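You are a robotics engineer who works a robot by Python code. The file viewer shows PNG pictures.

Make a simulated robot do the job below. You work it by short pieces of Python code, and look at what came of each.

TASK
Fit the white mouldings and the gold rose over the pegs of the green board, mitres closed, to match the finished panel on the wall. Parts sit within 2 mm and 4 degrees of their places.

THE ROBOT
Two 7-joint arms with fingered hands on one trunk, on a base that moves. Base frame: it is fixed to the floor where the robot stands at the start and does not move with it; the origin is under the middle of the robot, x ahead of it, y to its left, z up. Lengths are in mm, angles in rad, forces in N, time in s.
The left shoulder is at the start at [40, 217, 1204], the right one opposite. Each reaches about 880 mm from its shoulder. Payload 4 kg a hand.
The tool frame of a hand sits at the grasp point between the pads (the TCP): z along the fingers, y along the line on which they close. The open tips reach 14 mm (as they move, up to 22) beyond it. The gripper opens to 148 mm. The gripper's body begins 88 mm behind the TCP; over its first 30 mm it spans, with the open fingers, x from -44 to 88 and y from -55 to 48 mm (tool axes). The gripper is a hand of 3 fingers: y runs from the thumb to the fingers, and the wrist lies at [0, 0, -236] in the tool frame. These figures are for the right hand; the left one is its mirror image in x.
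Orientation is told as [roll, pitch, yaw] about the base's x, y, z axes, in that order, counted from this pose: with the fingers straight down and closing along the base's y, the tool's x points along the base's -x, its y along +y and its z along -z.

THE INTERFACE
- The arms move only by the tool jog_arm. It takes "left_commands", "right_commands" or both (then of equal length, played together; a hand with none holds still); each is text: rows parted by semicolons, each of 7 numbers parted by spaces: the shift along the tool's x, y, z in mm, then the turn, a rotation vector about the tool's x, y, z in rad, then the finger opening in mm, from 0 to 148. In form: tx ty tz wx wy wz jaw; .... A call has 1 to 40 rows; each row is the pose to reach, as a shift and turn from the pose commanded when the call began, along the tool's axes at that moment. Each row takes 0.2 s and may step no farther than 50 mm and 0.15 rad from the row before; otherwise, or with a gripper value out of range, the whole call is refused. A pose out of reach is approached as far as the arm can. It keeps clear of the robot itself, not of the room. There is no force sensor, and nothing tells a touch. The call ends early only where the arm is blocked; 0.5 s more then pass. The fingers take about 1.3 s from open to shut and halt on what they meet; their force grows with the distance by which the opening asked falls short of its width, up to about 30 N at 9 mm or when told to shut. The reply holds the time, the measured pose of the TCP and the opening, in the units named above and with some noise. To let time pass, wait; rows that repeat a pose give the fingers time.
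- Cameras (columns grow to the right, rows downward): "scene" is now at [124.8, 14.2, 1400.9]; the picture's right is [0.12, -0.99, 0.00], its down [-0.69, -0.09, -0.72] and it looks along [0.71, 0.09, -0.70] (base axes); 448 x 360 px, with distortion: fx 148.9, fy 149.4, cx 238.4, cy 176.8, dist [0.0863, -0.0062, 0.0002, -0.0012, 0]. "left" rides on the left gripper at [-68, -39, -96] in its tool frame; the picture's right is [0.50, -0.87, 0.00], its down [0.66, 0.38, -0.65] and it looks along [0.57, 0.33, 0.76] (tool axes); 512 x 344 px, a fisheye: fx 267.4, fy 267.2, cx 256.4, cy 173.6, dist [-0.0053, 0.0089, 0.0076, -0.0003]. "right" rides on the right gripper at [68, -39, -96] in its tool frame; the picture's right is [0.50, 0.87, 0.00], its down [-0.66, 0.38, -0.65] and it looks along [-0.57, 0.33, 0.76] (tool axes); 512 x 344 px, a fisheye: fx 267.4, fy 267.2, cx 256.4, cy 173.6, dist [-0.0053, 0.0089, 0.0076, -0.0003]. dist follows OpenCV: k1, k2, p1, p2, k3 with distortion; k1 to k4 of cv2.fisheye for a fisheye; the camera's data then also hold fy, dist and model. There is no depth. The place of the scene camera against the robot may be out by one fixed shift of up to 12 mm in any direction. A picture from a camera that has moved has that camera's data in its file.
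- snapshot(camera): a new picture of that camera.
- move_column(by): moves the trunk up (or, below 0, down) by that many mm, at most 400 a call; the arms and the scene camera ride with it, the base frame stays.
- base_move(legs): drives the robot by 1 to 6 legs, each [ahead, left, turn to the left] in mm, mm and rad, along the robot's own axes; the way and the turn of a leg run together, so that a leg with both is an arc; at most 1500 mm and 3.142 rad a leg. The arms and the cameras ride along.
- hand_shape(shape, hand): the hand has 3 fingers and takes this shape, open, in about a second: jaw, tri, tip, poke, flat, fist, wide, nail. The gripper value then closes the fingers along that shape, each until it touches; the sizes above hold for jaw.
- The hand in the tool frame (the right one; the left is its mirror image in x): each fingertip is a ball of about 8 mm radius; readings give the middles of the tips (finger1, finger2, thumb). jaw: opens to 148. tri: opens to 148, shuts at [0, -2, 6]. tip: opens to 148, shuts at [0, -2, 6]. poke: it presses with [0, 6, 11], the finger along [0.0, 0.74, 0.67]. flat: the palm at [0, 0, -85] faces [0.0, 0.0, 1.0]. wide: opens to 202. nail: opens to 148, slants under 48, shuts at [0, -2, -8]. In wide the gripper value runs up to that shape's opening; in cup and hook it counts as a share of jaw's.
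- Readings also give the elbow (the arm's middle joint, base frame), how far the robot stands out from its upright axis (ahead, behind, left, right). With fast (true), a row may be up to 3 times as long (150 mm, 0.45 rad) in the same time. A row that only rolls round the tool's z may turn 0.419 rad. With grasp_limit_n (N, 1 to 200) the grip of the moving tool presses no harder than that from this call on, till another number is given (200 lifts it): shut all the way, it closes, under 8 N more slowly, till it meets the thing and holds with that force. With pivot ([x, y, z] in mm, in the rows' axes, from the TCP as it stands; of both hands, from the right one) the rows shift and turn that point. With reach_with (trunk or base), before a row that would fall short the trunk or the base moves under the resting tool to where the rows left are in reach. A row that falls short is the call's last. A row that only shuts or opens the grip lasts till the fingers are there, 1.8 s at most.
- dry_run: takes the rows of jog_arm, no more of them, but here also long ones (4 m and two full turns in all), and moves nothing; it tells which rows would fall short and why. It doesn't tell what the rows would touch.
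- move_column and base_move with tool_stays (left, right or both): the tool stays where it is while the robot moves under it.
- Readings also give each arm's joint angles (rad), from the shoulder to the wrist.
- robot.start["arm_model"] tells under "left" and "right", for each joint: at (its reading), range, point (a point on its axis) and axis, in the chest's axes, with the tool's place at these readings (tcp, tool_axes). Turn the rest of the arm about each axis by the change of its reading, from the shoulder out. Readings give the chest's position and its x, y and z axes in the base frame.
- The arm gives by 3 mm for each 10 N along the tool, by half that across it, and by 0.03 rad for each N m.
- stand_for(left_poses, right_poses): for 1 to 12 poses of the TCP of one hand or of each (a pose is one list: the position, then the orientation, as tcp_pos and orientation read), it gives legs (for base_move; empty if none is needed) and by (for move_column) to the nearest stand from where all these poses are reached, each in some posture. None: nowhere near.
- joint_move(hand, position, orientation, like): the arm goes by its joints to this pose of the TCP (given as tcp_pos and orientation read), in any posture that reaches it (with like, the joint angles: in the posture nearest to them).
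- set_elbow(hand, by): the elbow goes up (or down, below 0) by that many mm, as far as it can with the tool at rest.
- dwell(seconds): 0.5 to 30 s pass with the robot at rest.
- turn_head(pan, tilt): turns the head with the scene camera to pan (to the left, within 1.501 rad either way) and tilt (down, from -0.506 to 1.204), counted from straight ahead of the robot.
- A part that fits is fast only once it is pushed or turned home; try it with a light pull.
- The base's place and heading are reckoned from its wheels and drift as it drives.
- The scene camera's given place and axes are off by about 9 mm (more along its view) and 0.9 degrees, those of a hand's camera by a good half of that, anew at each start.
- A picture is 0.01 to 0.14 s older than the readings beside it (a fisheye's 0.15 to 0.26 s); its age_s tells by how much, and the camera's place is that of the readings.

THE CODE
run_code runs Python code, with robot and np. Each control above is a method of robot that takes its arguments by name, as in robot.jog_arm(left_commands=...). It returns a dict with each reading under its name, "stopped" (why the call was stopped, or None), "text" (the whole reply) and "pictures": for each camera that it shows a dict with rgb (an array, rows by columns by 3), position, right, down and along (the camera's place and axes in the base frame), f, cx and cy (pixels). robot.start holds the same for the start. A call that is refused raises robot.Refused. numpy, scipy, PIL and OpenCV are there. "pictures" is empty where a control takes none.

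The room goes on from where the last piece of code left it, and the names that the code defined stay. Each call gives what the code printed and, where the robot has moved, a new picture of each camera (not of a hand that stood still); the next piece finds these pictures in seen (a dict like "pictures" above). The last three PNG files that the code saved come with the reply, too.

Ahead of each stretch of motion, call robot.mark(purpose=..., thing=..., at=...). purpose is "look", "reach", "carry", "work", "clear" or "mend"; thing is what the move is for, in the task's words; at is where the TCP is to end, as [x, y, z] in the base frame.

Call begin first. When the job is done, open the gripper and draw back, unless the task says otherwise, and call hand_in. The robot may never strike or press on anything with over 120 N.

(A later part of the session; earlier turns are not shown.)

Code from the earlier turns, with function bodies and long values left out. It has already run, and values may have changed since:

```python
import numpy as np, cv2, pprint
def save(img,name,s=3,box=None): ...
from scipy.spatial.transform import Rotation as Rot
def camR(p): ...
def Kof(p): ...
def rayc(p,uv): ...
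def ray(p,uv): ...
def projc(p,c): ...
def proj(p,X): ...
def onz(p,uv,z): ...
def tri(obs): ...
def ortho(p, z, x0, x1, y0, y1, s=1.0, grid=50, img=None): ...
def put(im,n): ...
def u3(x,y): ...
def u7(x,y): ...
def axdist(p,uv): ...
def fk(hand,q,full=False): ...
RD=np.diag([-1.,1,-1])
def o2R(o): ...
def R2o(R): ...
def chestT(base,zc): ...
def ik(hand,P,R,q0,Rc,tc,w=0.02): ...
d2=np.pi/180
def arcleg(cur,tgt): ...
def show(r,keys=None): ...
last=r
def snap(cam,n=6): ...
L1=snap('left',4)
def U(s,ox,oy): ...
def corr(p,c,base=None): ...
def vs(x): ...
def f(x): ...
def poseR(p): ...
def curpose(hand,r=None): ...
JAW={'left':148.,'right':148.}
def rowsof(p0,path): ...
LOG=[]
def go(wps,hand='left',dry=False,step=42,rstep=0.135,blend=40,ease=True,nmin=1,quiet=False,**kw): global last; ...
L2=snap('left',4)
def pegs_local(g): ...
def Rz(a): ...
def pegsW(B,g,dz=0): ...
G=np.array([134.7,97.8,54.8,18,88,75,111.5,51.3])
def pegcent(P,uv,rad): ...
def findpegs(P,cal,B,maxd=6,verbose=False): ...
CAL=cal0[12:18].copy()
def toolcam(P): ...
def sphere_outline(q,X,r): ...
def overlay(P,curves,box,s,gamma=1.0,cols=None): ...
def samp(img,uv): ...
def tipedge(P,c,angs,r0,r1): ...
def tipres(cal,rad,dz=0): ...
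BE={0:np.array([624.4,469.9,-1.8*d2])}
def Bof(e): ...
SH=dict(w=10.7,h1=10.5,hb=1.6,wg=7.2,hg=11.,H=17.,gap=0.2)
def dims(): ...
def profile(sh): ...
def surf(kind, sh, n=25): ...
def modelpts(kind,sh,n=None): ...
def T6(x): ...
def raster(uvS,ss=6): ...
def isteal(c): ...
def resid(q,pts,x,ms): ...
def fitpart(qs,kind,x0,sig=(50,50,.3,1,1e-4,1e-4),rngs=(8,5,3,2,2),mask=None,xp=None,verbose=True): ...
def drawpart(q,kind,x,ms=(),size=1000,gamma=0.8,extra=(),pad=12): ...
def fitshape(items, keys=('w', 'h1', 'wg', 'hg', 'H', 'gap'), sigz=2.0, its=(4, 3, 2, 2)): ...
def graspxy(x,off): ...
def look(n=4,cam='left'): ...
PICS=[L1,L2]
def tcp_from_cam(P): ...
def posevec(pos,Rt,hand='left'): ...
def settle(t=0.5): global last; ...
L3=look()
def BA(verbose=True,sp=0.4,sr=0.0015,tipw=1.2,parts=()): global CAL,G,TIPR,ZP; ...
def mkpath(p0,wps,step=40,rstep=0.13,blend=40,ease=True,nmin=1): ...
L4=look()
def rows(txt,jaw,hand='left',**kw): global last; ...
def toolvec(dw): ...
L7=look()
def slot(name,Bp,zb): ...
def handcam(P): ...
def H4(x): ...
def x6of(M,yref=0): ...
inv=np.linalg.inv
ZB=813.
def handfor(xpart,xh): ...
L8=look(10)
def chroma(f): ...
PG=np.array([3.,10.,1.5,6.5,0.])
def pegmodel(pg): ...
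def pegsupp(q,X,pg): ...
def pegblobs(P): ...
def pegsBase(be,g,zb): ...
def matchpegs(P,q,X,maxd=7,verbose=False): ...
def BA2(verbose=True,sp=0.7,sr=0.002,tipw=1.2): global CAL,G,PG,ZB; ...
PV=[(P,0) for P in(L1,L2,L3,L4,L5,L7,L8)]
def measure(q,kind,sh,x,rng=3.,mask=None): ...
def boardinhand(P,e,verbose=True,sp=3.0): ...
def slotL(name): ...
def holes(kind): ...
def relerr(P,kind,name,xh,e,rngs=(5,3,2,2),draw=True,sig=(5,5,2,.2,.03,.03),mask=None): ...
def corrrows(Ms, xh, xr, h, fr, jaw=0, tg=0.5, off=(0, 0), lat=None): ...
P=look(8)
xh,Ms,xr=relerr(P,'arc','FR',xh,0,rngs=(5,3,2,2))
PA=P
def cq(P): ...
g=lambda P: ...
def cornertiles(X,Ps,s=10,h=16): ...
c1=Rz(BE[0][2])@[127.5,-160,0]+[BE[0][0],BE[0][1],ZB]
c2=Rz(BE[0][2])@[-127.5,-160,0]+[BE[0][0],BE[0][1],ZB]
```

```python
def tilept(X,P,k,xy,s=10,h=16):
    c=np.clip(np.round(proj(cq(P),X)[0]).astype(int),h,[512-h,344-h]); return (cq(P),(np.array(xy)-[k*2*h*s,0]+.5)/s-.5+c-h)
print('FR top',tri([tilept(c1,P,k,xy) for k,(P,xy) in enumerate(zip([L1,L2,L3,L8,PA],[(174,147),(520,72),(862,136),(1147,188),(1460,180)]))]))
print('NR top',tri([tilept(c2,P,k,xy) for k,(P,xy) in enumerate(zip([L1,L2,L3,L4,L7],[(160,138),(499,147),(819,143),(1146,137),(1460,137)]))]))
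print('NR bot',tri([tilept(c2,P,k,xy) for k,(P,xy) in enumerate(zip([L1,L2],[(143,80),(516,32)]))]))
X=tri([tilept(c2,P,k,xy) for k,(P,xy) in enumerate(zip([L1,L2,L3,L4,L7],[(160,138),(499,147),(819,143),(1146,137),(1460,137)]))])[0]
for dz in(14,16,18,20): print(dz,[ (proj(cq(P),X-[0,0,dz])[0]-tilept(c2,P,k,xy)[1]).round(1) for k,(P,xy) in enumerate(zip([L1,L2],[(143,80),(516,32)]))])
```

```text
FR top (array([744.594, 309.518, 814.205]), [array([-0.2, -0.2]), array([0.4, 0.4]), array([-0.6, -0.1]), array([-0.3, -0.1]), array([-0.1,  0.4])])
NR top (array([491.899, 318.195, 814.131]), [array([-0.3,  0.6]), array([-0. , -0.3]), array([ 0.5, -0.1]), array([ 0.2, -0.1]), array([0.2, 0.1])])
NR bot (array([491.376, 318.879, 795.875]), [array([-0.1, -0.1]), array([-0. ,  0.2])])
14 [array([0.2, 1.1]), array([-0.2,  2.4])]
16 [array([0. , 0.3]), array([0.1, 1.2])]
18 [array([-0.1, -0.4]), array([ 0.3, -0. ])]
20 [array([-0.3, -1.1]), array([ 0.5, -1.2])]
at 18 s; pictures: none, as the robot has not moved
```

```python
r=rows('0 0 2 0 0 0 0; 0 0 4 0 0 0 0; 0 0 4.5 0 0 0 0',0)
P=look(8); xh,Ms,xr=relerr(P,'arc','FR',xh,0,rngs=(5,3,2,2))
for l in LOG[-4:]: print(l['left_joint angles'],l['chest position'])
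```

```text
stopped None pose [677.4   383.3   831.1     0.783  -0.011  -0.014] w 31.1 tips [[-13.7, 7.9, 4.1], [11.4, 9.1, 4.2], [0.0, -24.0, 3.8]] t 18.9
pegs [0, 3, 4, 6, 7, 8, 9, 16] res [0.1 0.2 0.1 0.1 0.2 0.1 0.1 0.2] vs prior [ 1.779  0.191  0.558  0.002 -0.001  0.001] sd [0.09 0.11 0.17]
arc fit [ -1.47  -6.15 -16.57] [-2.23  0.24  1.35] n [105] med 0.27 p90 0.95
part in slot frame [-1.51 -0.21 -1.64] [-0.55 -0.78  1.22] holes [[-1.54, -0.04, -1.24], [-1.54, -0.37, -1.95]]
[0.611, 1.724, -1.218, 2.215, -2.192, 1.196, 0.194] [182.9, 176.9, 1203.4]
[0.599, 1.709, -1.237, 2.189, -2.192, 1.152, 0.201] [182.2, 177.1, 1204.2]
[0.597, 1.71, -1.239, 2.189, -2.196, 1.145, 0.204] [181.2, 176.5, 1201.6]
[0.595, 1.709, -1.241, 2.183, -2.197, 1.133, 0.206] [179.7, 175.4, 1203.4]
at 19 s; pictures: scene, a.png
```

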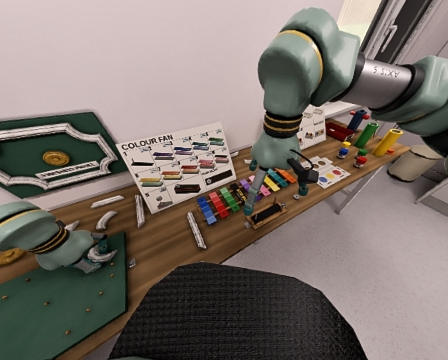

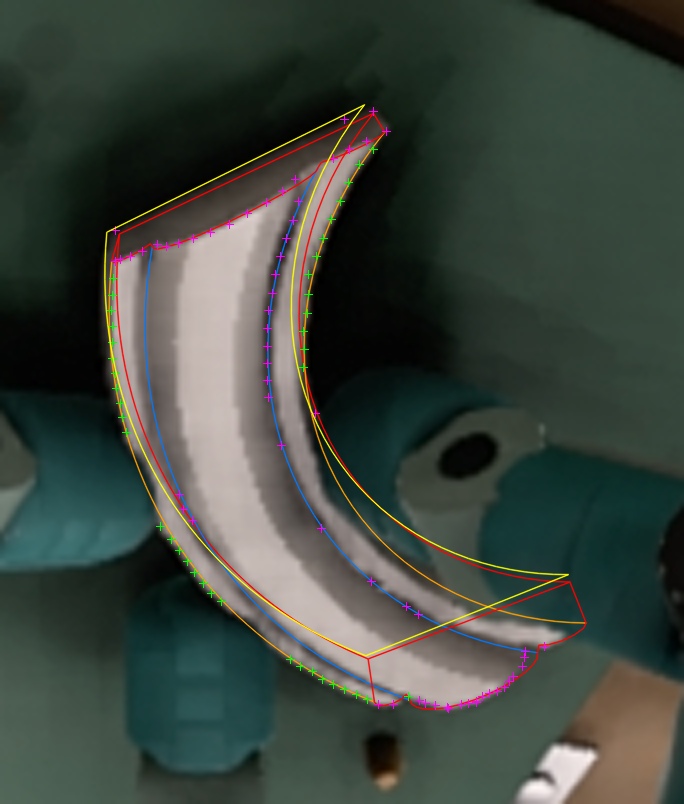

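```python
Pb=P
r=rows('0 0 -5 0 0 0 0; 0 0 -9.5 0 0 0 0; 0 0 -11.5 0 0 0 0; 0 0 -12 0 0 0 0',0)
P=look(8); xh,Ms,xr=relerr(P,'arc','FR',xh,0,rngs=(5,3,2,2))
for Q in PICS[-5:]:
    xb=boardinhand(Q,0,verbose=False); Ms_=H4(xb)@H4(slotL('FR')); print(x6of(Ms_).round(3))
```

```text
stopped None pose [676.7   382.    832.6     0.785  -0.006  -0.002] w 28.9 tips [[-11.8, 7.6, 3.9], [11.4, 9.1, 4.2], [-1.3, -24.1, 4.5]] t 19.7
pegs [0, 3, 4, 6, 7, 8, 9, 16] res [0.1 0.1 0.1 0.  0.2 0.1 0.2 0.1] vs prior [ 0.733 -0.642  1.18   0.     0.003 -0.001] sd [0.09 0.11 0.17]
arc fit [ -1.35  -6.21 -16.96] [-2.23  0.41  1.07] n [113] med 0.23 p90 0.99
part in slot frame [-1.41  0.06 -1.43] [-0.36 -0.18  1.3 ] holes [[-1.43, 0.17, -1.04], [-1.44, -0.04, -1.8]]
[  0.566  -7.482 -26.334  -0.032   0.004   0.006]
[  0.037  -6.584 -16.049  -0.033   0.007  -0.003]
[  0.035  -6.61  -15.496  -0.032   0.011  -0.001]
[  0.055  -6.022 -14.933  -0.03    0.017   0.002]
[  0.05   -6.33  -15.518  -0.033   0.01   -0.004]
at 20 s; pictures: scene, a.png
```

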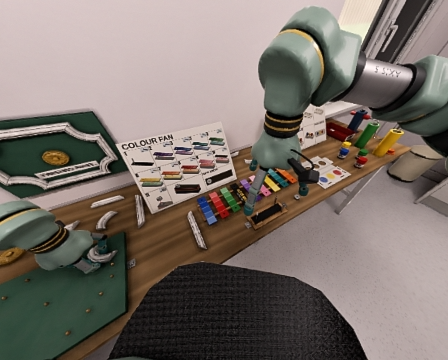

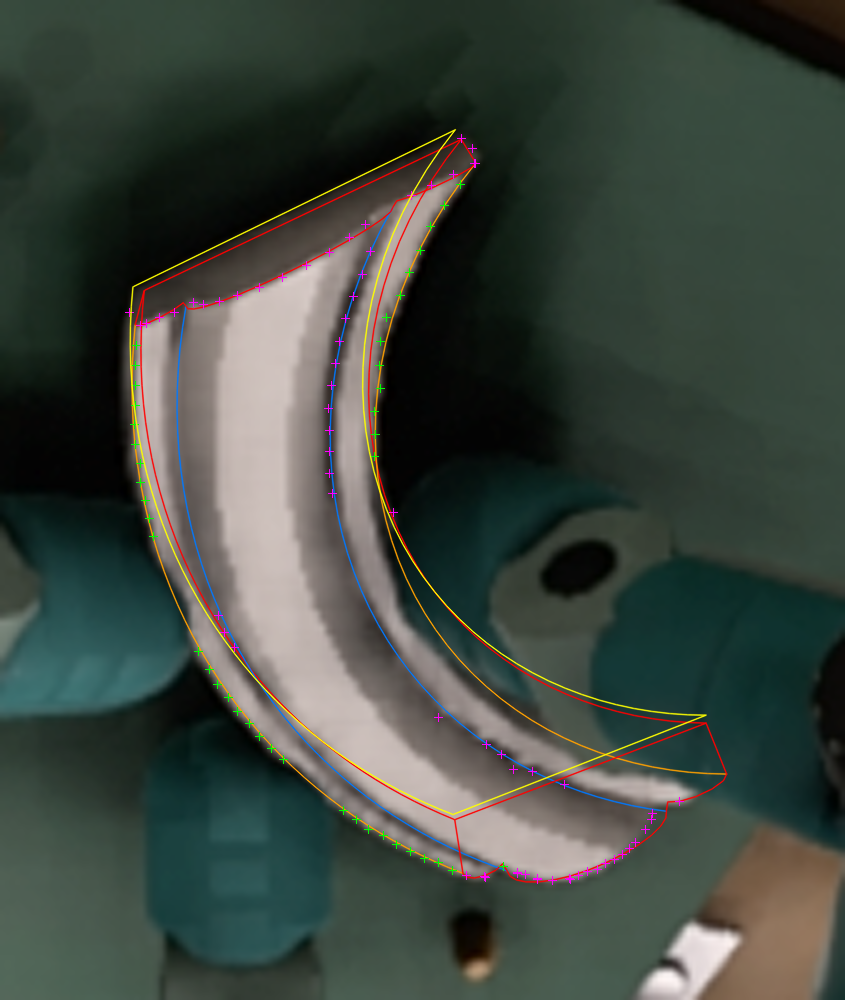

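```python
r=rows('0 0 -2 0 0 0 0; 0 0 -3.3 0 0 0 0; 0 0 -3.5 0 0 0 0',0)
P=look(8); xh,Ms,xr=relerr(P,'arc','FR',np.array([-0.2,-7.1,-15.3,-0.033,0,0]),0,rngs=(3,2,2)); print(x6of(Ms).round(3))
```

```text
stopped None pose [676.9   383.9   835.6     0.785  -0.007  -0.003] w 27.4 tips [[-11.8, 7.6, 3.9], [11.9, 7.9, 4.4], [-0.5, -23.9, 6.4]] t 21.0
pegs [0, 3, 4, 6, 7, 8, 9, 15, 16] res [0.3 0.4 0.1 0.2 0.3 0.2 0.1 0.3 0.2] vs prior [ 1.588 -0.118 -0.632  0.001 -0.001  0.   ] sd [0.07 0.09 0.11]
arc fit [  0.14  -7.01 -15.03] [-1.75  1.78 -1.52] n [121] med 0.18 p90 1.17
part in slot frame [ 0.03 -0.28  4.6 ] [ 0.09  1.55 -1.27] holes [[0.04, -0.3, 4.15], [0.04, -0.26, 4.89]]
[  0.132  -6.71  -19.631  -0.032   0.005  -0.004]
at 21 s; pictures: scene, left, a.png
```

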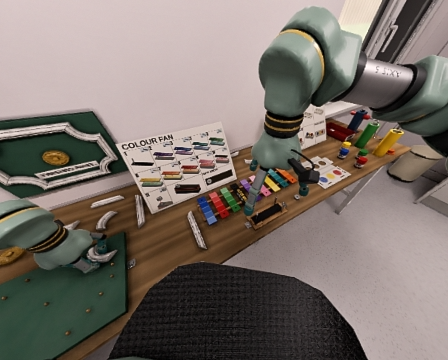

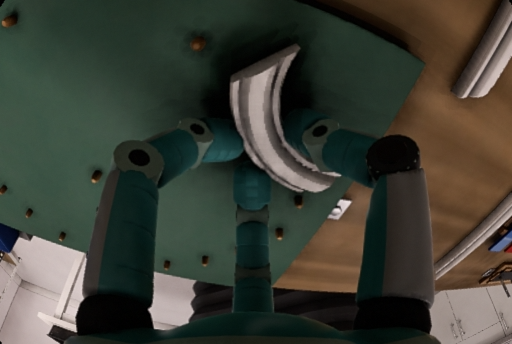

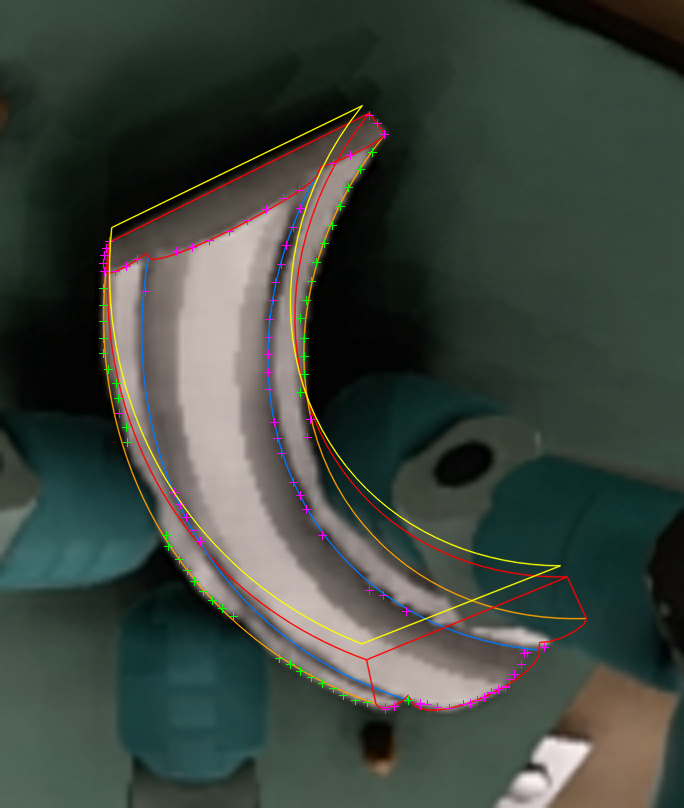

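```python
r=rows('0 0 3.5 0 0 0 0; 0 0 6.5 0 0 0 0; 0 0 7.5 0 0 0 0',0)
P=look(8); xh,Ms,xr=relerr(P,'arc','FR',np.array([-0.2,-7.1,-15.3,-0.033,0,0]),0,rngs=(3,2,2)); print(x6of(Ms).round(3))
robot.mark(purpose='clear',thing='white corner moulding',at=[677,383,870])
r=rows('0 0 -2 0 0 0 54',54)
```

```text
stopped None pose [677.4   383.1   832.      0.785  -0.009  -0.006] w 27.9 tips [[-11.8, 7.6, 3.9], [11.8, 9.0, 4.3], [-0.3, -23.3, 5.0]] t 21.8
pegs [0, 3, 4, 6, 7, 8, 9, 16] res [0.1 0.3 0.1 0.1 0.3 0.1 0.2 0.2] vs prior [ 1.67  -0.257 -0.58  -0.001 -0.002 -0.001] sd [0.09 0.12 0.17]
arc fit [ -0.09  -6.69 -15.6 ] [-2.52 -0.46 -0.33] n [114] med 0.21 p90 1.42
part in slot frame [-0.26 -0.45  0.47] [-0.59 -0.98 -0.24] holes [[-0.28, -0.27, 0.45], [-0.29, -0.62, 0.59]]
[  0.186  -6.251 -16.066  -0.034   0.009  -0.002]
stopped None pose [674.1   384.5   831.5     0.785  -0.007  -0.004] w 35.3 tips [[-15.0, 10.0, 3.2], [15.0, 11.4, 4.0], [-0.6, -27.3, 4.8]] t 22.6
at 23 s; pictures: scene, left, a.png
```

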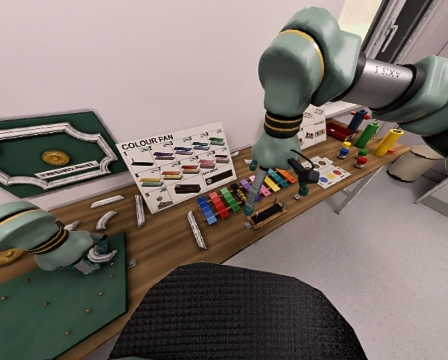

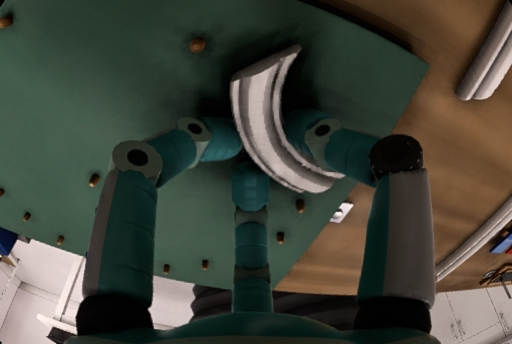

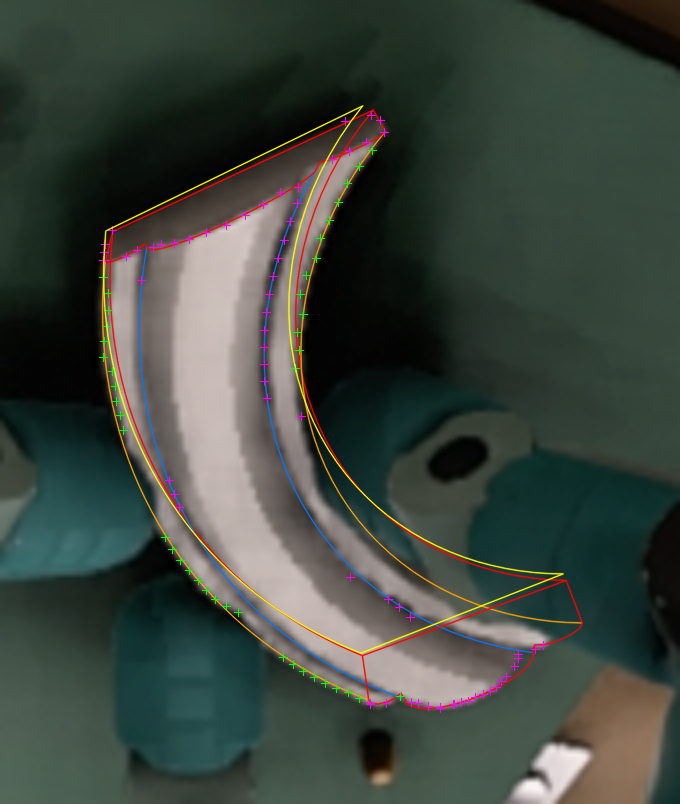

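```python
c=curpose('left'); xA2=np.array([843,368,798.5,-30*d2,0,0]); g=graspxy(xA2,5)
robot.mark(purpose='reach',thing='white corner moulding',at=[float(g[0]),float(g[1]),813])
JAW['left']=56
r=go([[c[0],c[1],885,c[3],0,0,56],[g[0],g[1],885,xA2[3],0,0,56],[g[0],g[1],862,xA2[3],0,0,56]],blend=[25,20],ease=([0.06,0.25,0.6],[0.65,0.3,0.08,0.02]),grasp_limit_n=200)
P=look(8); PA2=P; save(P['rgb'],'b.png',3)
xA2,MS=fitpart([corr(P,CAL)],'arc',xA2,sig=(50,50,1.5,1,1e-4,1e-4),rngs=(14,10,6,3,2))
put(drawpart(corr(P,CAL),'arc',xA2,MS[0],pad=30),'a.png')
```

```text
rows 17 stopped None pose [848.7   370.7   861.5    -0.523  -0.      0.001] err [ 3.2   -1.63  -0.5    0.001 -0.     0.001] w 55.6 
 tips [[-32.4, 17.7, 6.4], [31.6, 18.6, 6.1], [-0.2, -35.5, 6.0]] q [0.679, 1.407, -0.86, 1.532, -2.199, 1.665, -1.803] elbow [630.2, 543.6, 1152.8] chest [183.1, 176.3, 1204.1]
arc fit [849.5  376.18 797.46] [-28.84  -0.    -0.  ] n [169] med 0.16 p90 0.61
at 26 s; pictures: scene, left, b.png, a.png
```

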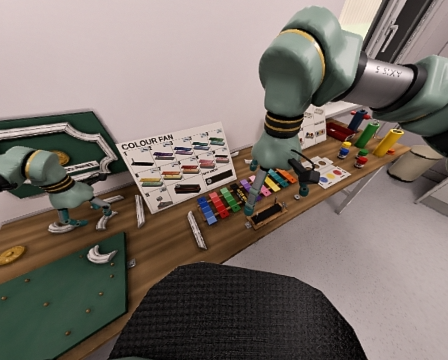

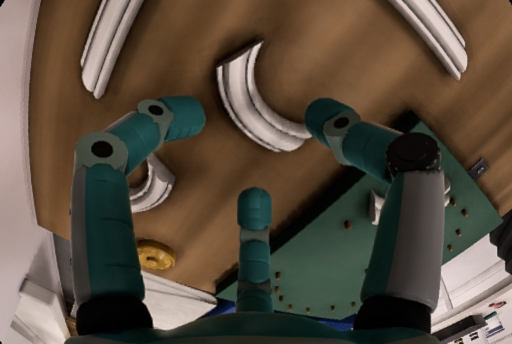

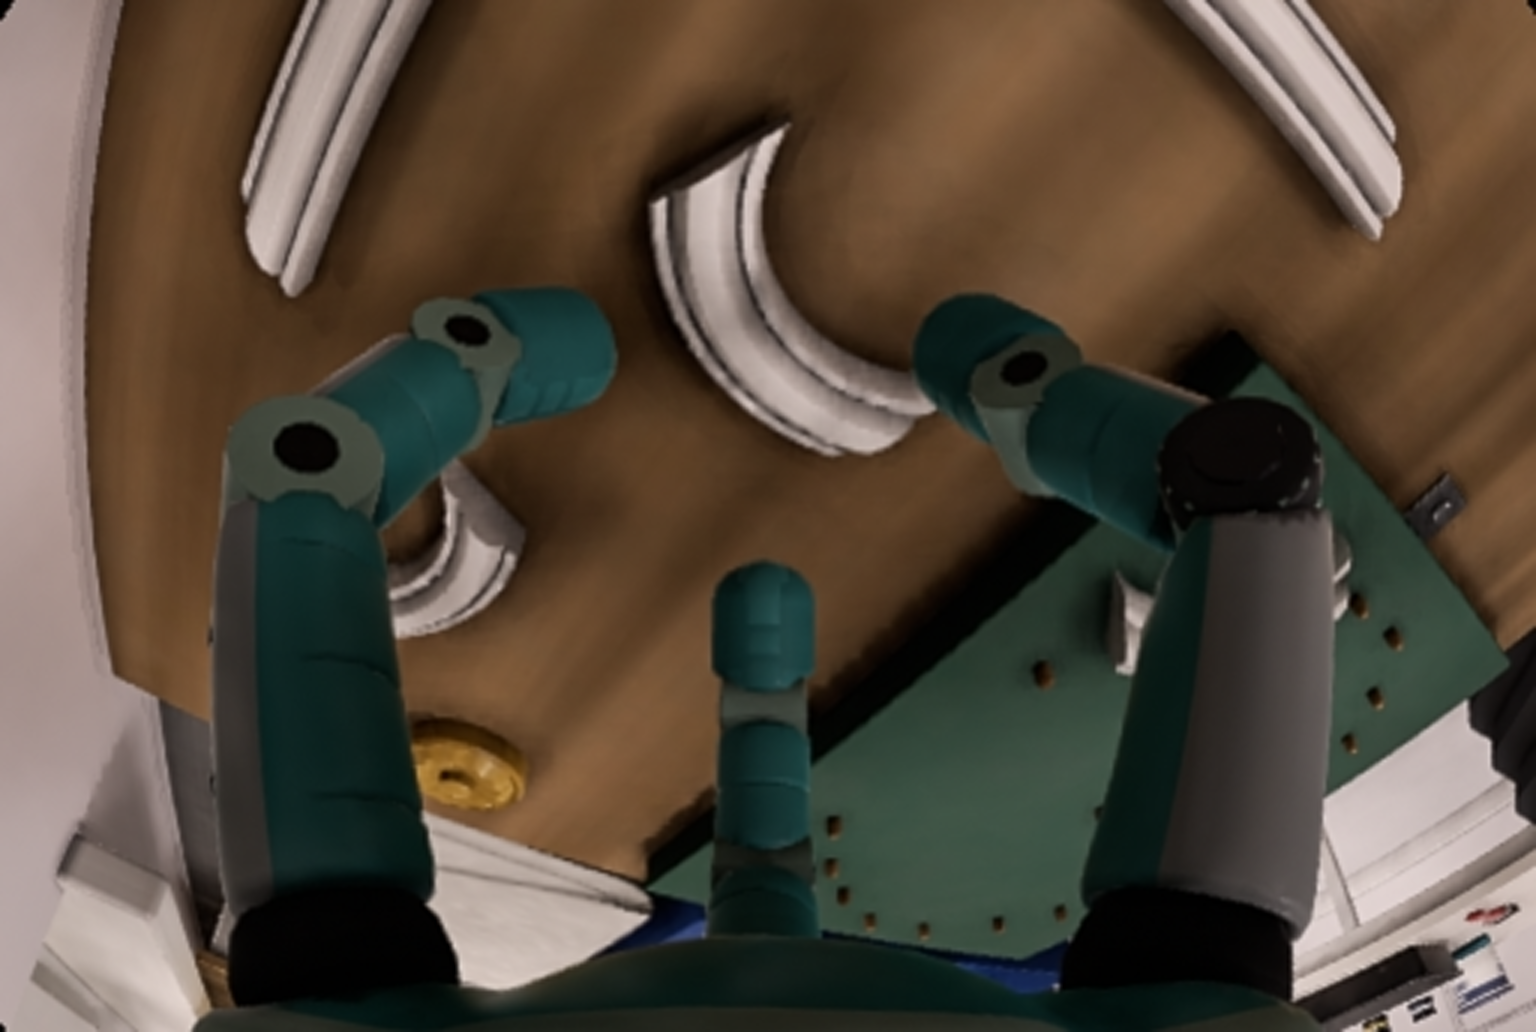

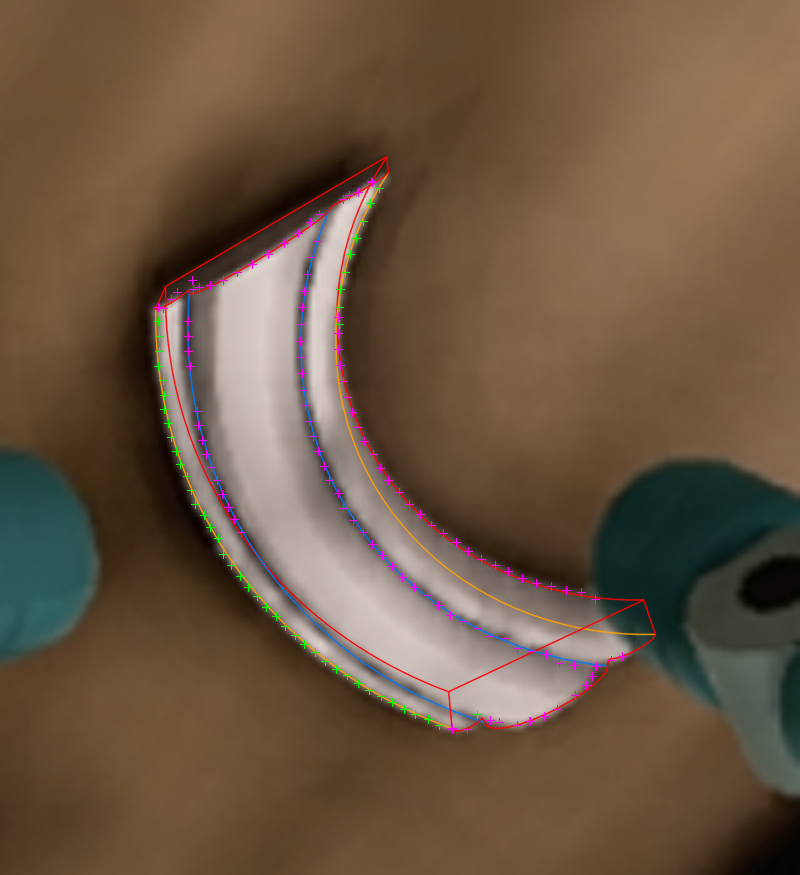

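```python
PA2['sup']=matchpegs(PA2,corr(PA2,CAL),pegsBase(BE[0],G,ZB),maxd=6,verbose=True); PV.append((PA2,0)); BA2()
q=cq(PA2)
xs_=slot('FR',Bof(0),ZB)
cv=[];cols=[]
for dz,col in((0,(255,0,0)),(-2,(255,255,0))):
    S,_=modelpts('arc',SH); R,t=T6(xs_+[0,0,dz,0,0,0])
    for e in(0,-1): cv.append(proj(q,np.r_[S[:,e],S[:1,e]]@R.T+t)); cols.append(col)
X=pegsBase(BE[0],G,ZB)[0]; M=pegmodel(PG)+X
for k in range(3): cv.append(proj(q,M[20*k:20*k+20])); cols.append((0,255,255))
put(overlay(q,cv,(335,175,395,235),18,0.6,cols),'a.png')
put(ortho(q,806,720,1040,200,660,3,20),'b.png')
```

```text
0 [-4.4 -0.9] -0.12 0.39
4 [-2.7 -0.6] -0.13 0.35
5 [-2.3 -0.3] -0.08 0.52
6 [-2.4 -0.4] 0.01 0.29
9 [-2.6 -0.4] -0.24 0.28
10 [-2.7 -0.3] -0.2 0.29
11 [-2.8 -0.5] -0.08 0.25
12 [-3.1 -0.5] 0.08 0.37
13 [-3.2 -0.7] -0.26 0.41
14 [-3.6 -0.8] -0.18 0.27
15 [-3.6 -0.6] -0.28 0.4
cal [ 1.024  2.899 -1.756] [-2.493  0.996 -3.172] sd [0.303 0.464 0.681] [1.15  1.632 1.748]
G [133.969  97.347  54.596  17.901  87.546  74.579 111.279  50.902] 0.43495059485679743 ZB 815.6806128448263 0.8492976710534 PG [ 3.321  7.727  2.157  5.601 -0.538] [0.064 0.197 0.159 0.276 0.064]
{0: array([623.27 , 477.156,  -0.034])} rms px 0.3180213524497341
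[[ 2.1 -0.1  0.2 -0.8  2.6  0.2]
 [-0.  -1.9  0.   0.4 -0.6  0.5]
 [-0.3  0.4 -0.3 -0.6 -1.  -0.2]
 [ 0.4 -0.4  0.9  0.6  1.   1. ]
 [-0.6 -0.3 -0.5  0.4 -0.5  0. ]
 [ 0.4 -0.3  0.5  0.   1.  -0.4]
 [ 1.2  0.1 -0.2  0.2  0.5  0.6]
 [-0.8 -0.  -0.6  1.5 -0.7  0.9]
 [-0.3 -0.4 -0.2 -0.8 -0.8 -2.6]
 [ 3.2  0.5 -0.1 -0.8  1.1 -0.6]]
at 26 s; pictures: a.png, b.png
```

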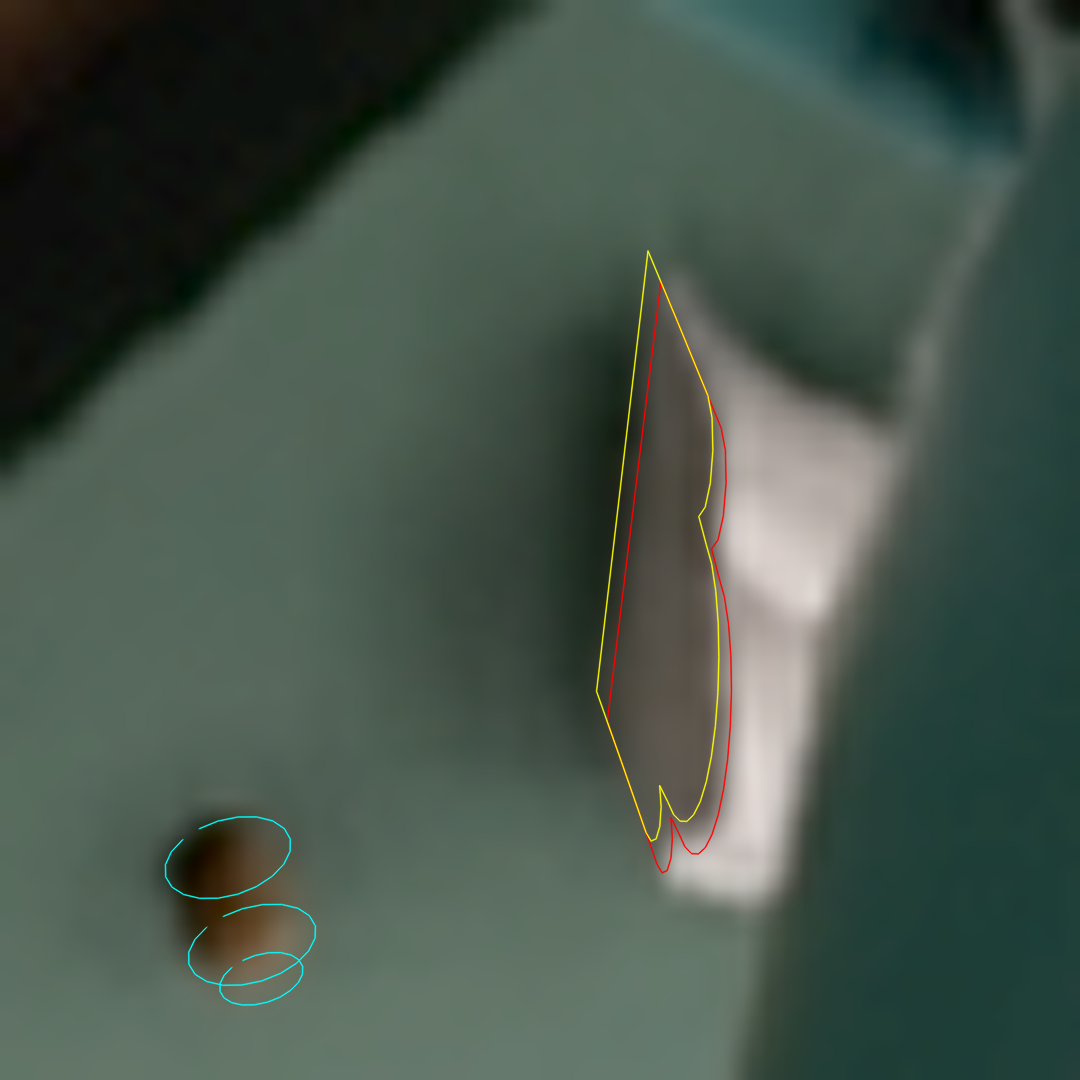

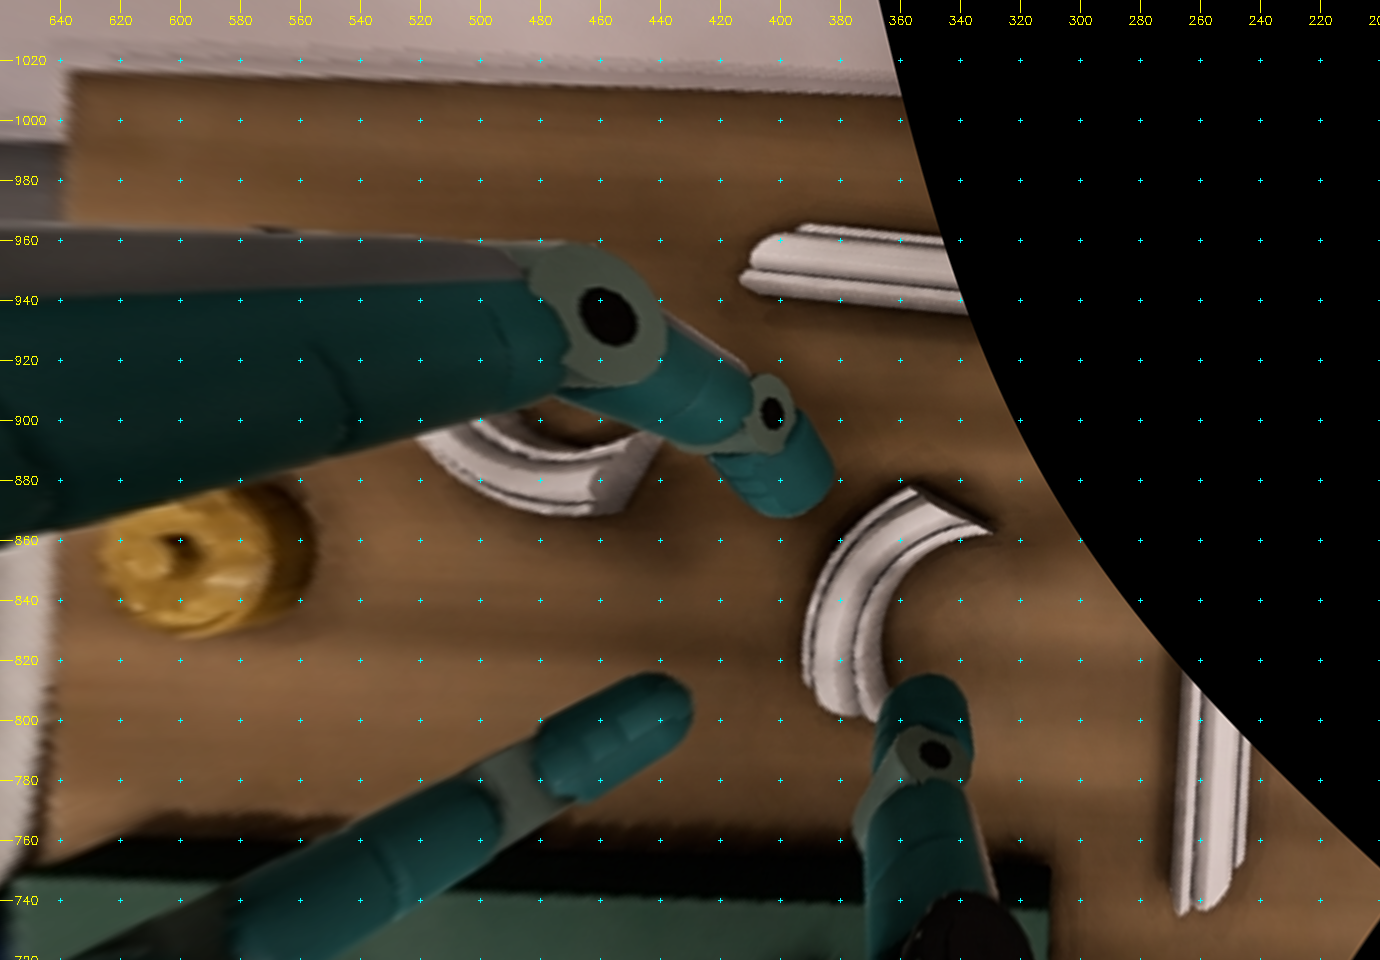

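```python
ZT=798.0
def hpose(P): return 0.5*(posevec(*tcp_from_cam(P))+curpose('left',P['rd']))
def partinhand(P,kind,xw,rngs=(10,6,3,2),sz=1.0,draw=True,mask=None):
    h=hpose(P); xw=np.array(xw,float); xw[2]=ZT
    x0=x6of(inv(H4(h))@H4(xw),xw[3]-h[3])
    x,MS=fitpart([handcam(P)],kind,x0,sig=(30,30,sz,1,.002,.002),rngs=rngs,mask=mask)
    if draw: put(drawpart(handcam(P),kind,x,MS[0],pad=30),'a.png')
    w=x6of(H4(h)@H4(x),xw[3]); print(' world',w[:3].round(1),(w[3]/d2).round(1))
    return x,w
def relrows(x,xd,fr,jaw,lat=None):
    # hand moves so that a still thing at x (hand frame) ends at xd (hand frame)
    D=H4(x)@inv(H4(xd)); t=D[:3,3]; w=Rot.from_matrix(D[:3,:3]).as_rotvec(); out=[]
    lat=lat if lat is not None else [min(1,f*1.4) for f in fr]; jaw=np.broadcast_to(jaw,len(fr))
    for f,l,j in zip(fr,lat,jaw):
        out.append('%.2f %.2f %.2f %.4f %.4f %.4f %.1f'%(*(RD@(t*[l,l,f])),*(RD@(w*l)),j))
    return '; '.join(out)
GA=np.array([0,-5.5,-15.0,0,0,0])
x,xA2=partinhand(PA2,'arc',xA2)
r=rows(relrows(x,GA,[.25,.6,.87,.98,1],[56,54,50,48,48]),48)
P=look(6); x,xA2=partinhand(P,'arc',xA2)
```

```text
arc fit [ -1.51   6.02 -62.87] [ 1.14 -0.04 -0.13] n [168] med 0.18 p90 0.63
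 world [849.9 376.4 798. ] -28.9
stopped None pose [852.8   381.9   814.4    -0.507   0.003  -0.003] w 46.9 tips [[-27.5, 15.5, 6.3], [27.4, 15.1, 6.1], [0.4, -31.3, 6.5]] t 27.8
arc fit [  0.05  -5.8  -16.78] [ 0.16 -0.26 -0.05] n [162] med 0.18 p90 0.97
 world [849.4 376.4 798.1] -28.9
at 28 s; pictures: scene, left, a.png
```

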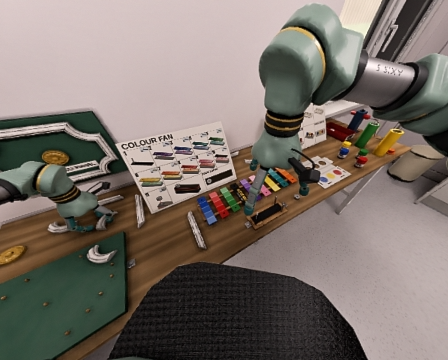

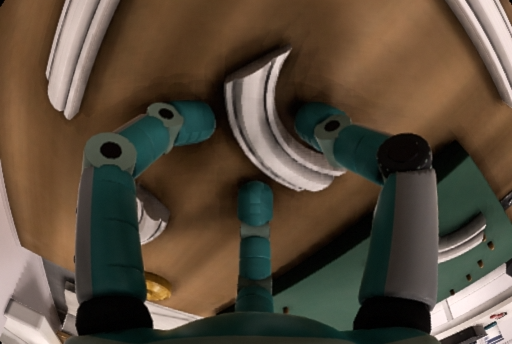

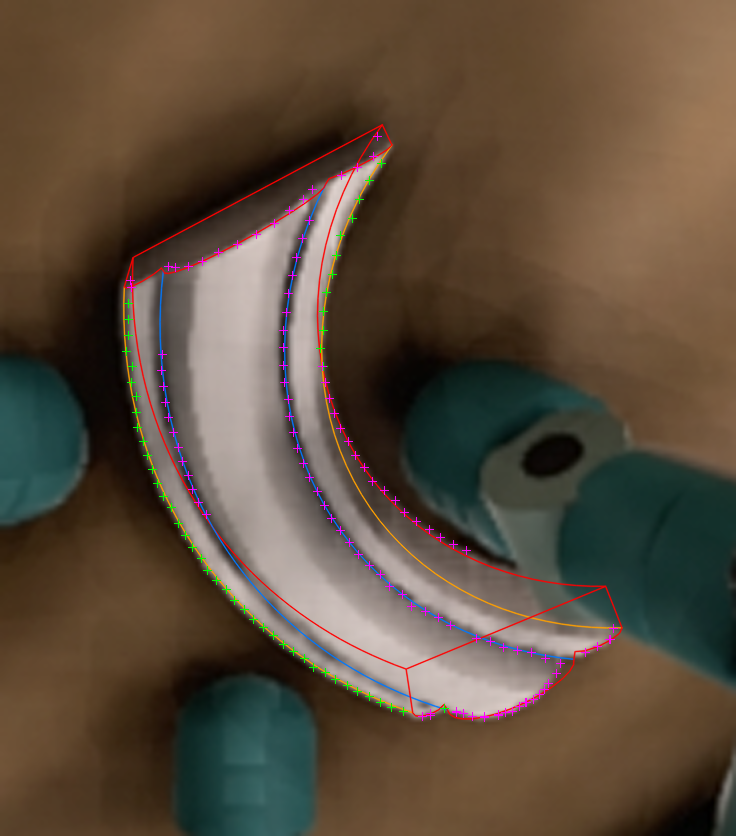

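```python
r=rows(relrows(x,GA,[1,1],[44,0]),0,grasp_limit_n=6)
P=look(6); xh,MS=fitpart([handcam(P)],'arc',GA+[0,-1,-.5,0,0,0],sig=(5,5,1,.2,.03,.03),rngs=(6,3,2,2)); put(drawpart(handcam(P),'arc',xh,MS[0],pad=30),'a.png')
tg=handfor(slot('NR',Bof(0),ZB+28),np.r_[xh[:4],0,0]); print(tg); c=curpose('left')
wp=[[c[0],c[1],885,c[3],0,0,0],[tg[0],tg[1],885,tg[3],0,0,0],np.r_[tg,0]]
go(wp,dry=True,blend=[45,25]); go(wp[:2]+[np.r_[tg[:2],828,tg[3:],0]],dry=True,blend=[45,25]);
```

```text
stopped None pose [851.4   378.9   813.2    -0.5    -0.009   0.004] w 35.5 tips [[-16.9, 10.1, 3.3], [17.2, 10.8, 3.1], [0.4, -22.9, 4.2]] t 28.9
arc fit [ -0.68  -5.08 -14.89] [-1.27  0.43  0.02] n [124] med 0.2 p90 1.09
[563.357 384.895 858.573  -0.797   0.      0.   ]
12 left hand would fall short: row 9, 10, 11, 12 (row 9: joint 4 at its end (1 is at the shoulder); short by 12.0 mm and 0.017 rad; the last pose is in reach with the trunk moved by 50.0 mm; with reach_with the robot looks for a place from which the rows are in reach)
left fingertips at the last pose, as now bent (base frame): [[583.0, 383.0, 851.0], [560.0, 408.0, 852.0], [548.0, 372.0, 851.0]]
13 left hand would fall short: row 9, 10, 11, 12, 13 (row 9: joint 4 at its end (1 is at the shoulder); short by 3.0 mm and 0.0 rad; the last pose is in reach with the trunk moved by 50.0 mm; with reach_with the robot looks for a place from which the rows are in reach)
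left fingertips at the last pose, as now bent (base frame): [[583.0, 383.0, 821.0], [560.0, 408.0, 822.0], [548.0, 372.0, 821.0]]
at 29 s; pictures: scene, left, a.png
```

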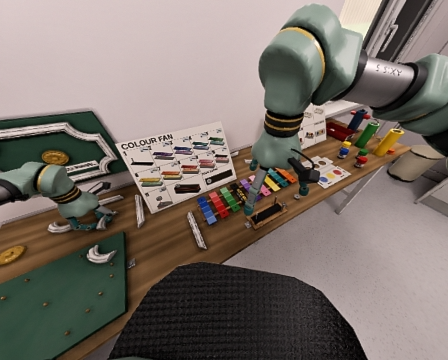

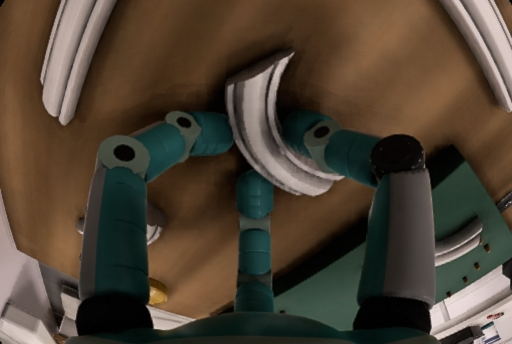

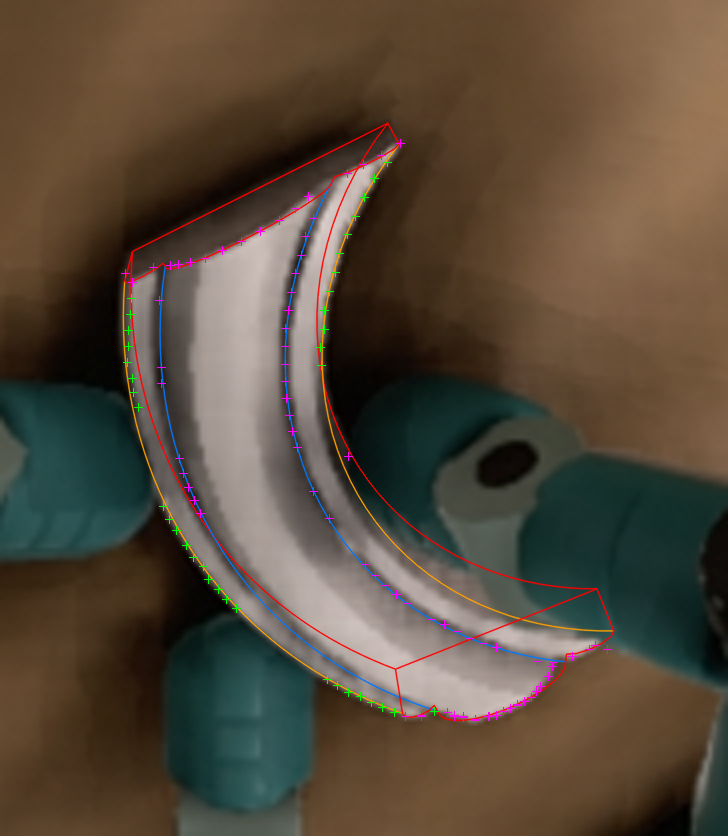

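```python
def note(r):
    global last
    last=r; LOG.append({k:v for k,v in r.items() if k not in('pictures','text')})
    print('stopped',r['stopped'],'pose',curpose('left').round(3),'w',r['left_width'],'base',r['robot x, y, heading'],'chest',r['chest position'])
robot.mark(purpose='carry',thing='white corner moulding',at=[float(tg[0]),float(tg[1]),830])
note(robot.move_column(by=70))
c=curpose('left'); wp=[[tg[0],tg[1],882,tg[3],0,0,0],np.r_[tg,0]]
d=go(wp,dry=True,blend=[30])
if 'every row' in d['text']:
    r=go(wp,blend=[30],ease=([0.45,0.85],[0.65,0.3,0.08,0.02]))
    P=look(8); xh,Ms,xr=relerr(P,'arc','NR',xh,0)
```

```text
stopped None pose [851.1   380.9   879.8    -0.498  -0.001   0.   ] w 30.6 base [180.0, 178.4, -0.701] chest [184.3, 175.1, 1274.5]
10 every row is in reach
left fingertips at the last pose, as now bent (base frame): [[581.0, 382.0, 857.0], [560.0, 404.0, 857.0], [548.0, 371.0, 856.0]]
rows 11 stopped None pose [563.9   387.1   862.3    -0.796  -0.005  -0.001] err [ 0.543  2.205  3.727  0.001 -0.005 -0.001] w 28.9 
 tips [[-16.7, 8.9, 4.9], [16.1, 9.4, 3.6], [0.5, -22.0, 4.7]] q [0.257, 1.682, -1.281, 2.461, -2.71, 1.054, -0.829] elbow [590.9, 591.5, 1292.3] chest [183.4, 176.9, 1275.5]
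pegs [0, 3, 4, 9, 10, 11, 15, 16] res [0.3 0.  0.2 0.2 0.1 0.2 0.2 0.2] vs prior [-0.556  2.859 -2.628  0.001 -0.001 -0.   ] sd [0.1  0.16 0.22]
arc fit [ -0.21  -5.21 -15.54] [-0.69  0.23 -0.76] n [114] med 0.15 p90 0.47
part in slot frame [ 0.52 -1.19 32.95] [ 0.54  0.11 -0.89] holes [[0.55, -1.35, 32.69], [0.54, -1.03, 33.21]]
at 33 s; pictures: scene, right, left, a.png
```

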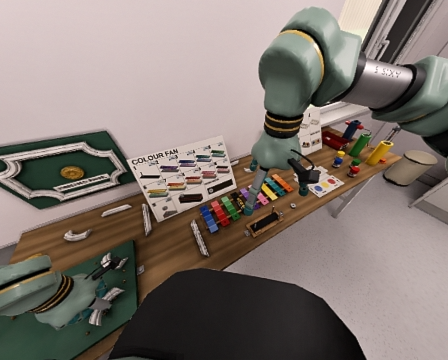

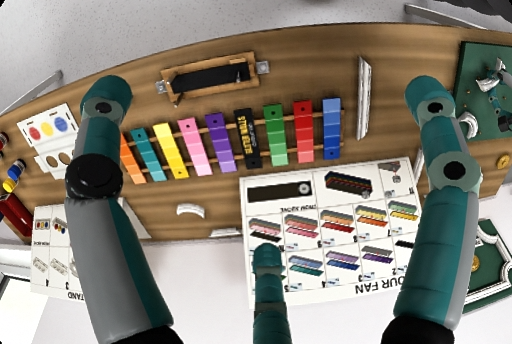

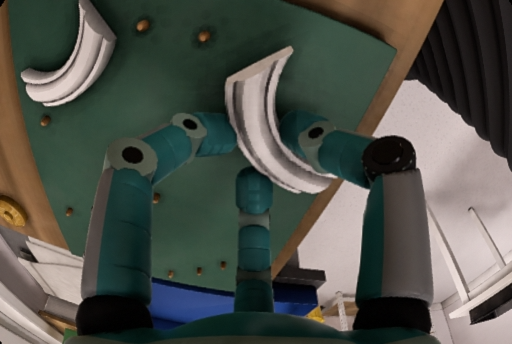

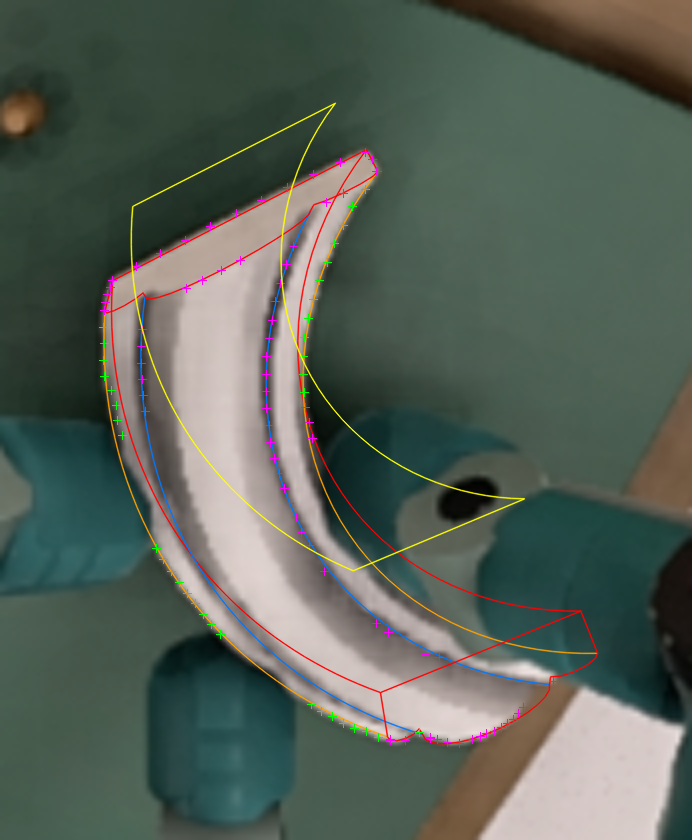

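```python
PV.append((P,0))
def boardcam(P,e):
    xb=boardinhand(P,e,verbose=False); M=inv(H4(xb)); q=handcam(P)
    q['position']=M[:3,:3]@q['position']+M[:3,3]
    for k in('right','down','along'): q[k]=M[:3,:3]@q[k]
    return q
def checkseat(Ps,kind,name,e=None,sig=(3,3,2,.1,1e-3,1e-3),png=None,rngs=(4,3,2,2)):
    qs=[boardcam(P,P.get('e',0)) for P in Ps]; x0=slotL(name)
    x,MS=fitpart(qs,kind,x0,sig=sig,rngs=rngs,verbose=False); xr=x6of(inv(H4(x0))@H4(x))
    print(name,'seat',xr[:3].round(2),(xr[3:]/d2).round(2),[len(m) for m in MS])
    if png: put(drawpart(qs[0],kind,x,MS[0]),png)
    return xr
checkseat([P],'arc','FR',png='b.png'); PB1=P
r=rows(corrrows(Ms,xh,xr,12,[.4,.78,.96,1]),0)
P=look(8); xh,Ms,xr=relerr(P,'arc','NR',xh,0)
```

```text
FR seat [-0.81  0.31  0.76] [-0.6  -0.    0.01] [169]
stopped None pose [563.8   387.7   839.9    -0.809  -0.      0.012] w 28.9 tips [[-16.7, 8.9, 4.9], [16.1, 9.4, 3.6], [0.5, -22.0, 4.7]] t 34.0
pegs [0, 3, 4, 9, 10, 11, 15] res [0.2 0.1 0.1 0.1 0.2 0.1 0.2] vs prior [-1.664  1.947 -1.445  0.001 -0.001 -0.001] sd [0.08 0.16 0.21]
arc fit [ -0.23  -5.18 -15.65] [-0.76  0.17 -0.68] n [111] med 0.16 p90 0.59
part in slot frame [-0.25 -0.82 10.2 ] [-0.19 -0.22 -0.21] holes [[-0.26, -0.77, 10.15], [-0.26, -0.88, 10.27]]
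at 34 s; pictures: scene, left, b.png, a.png
```

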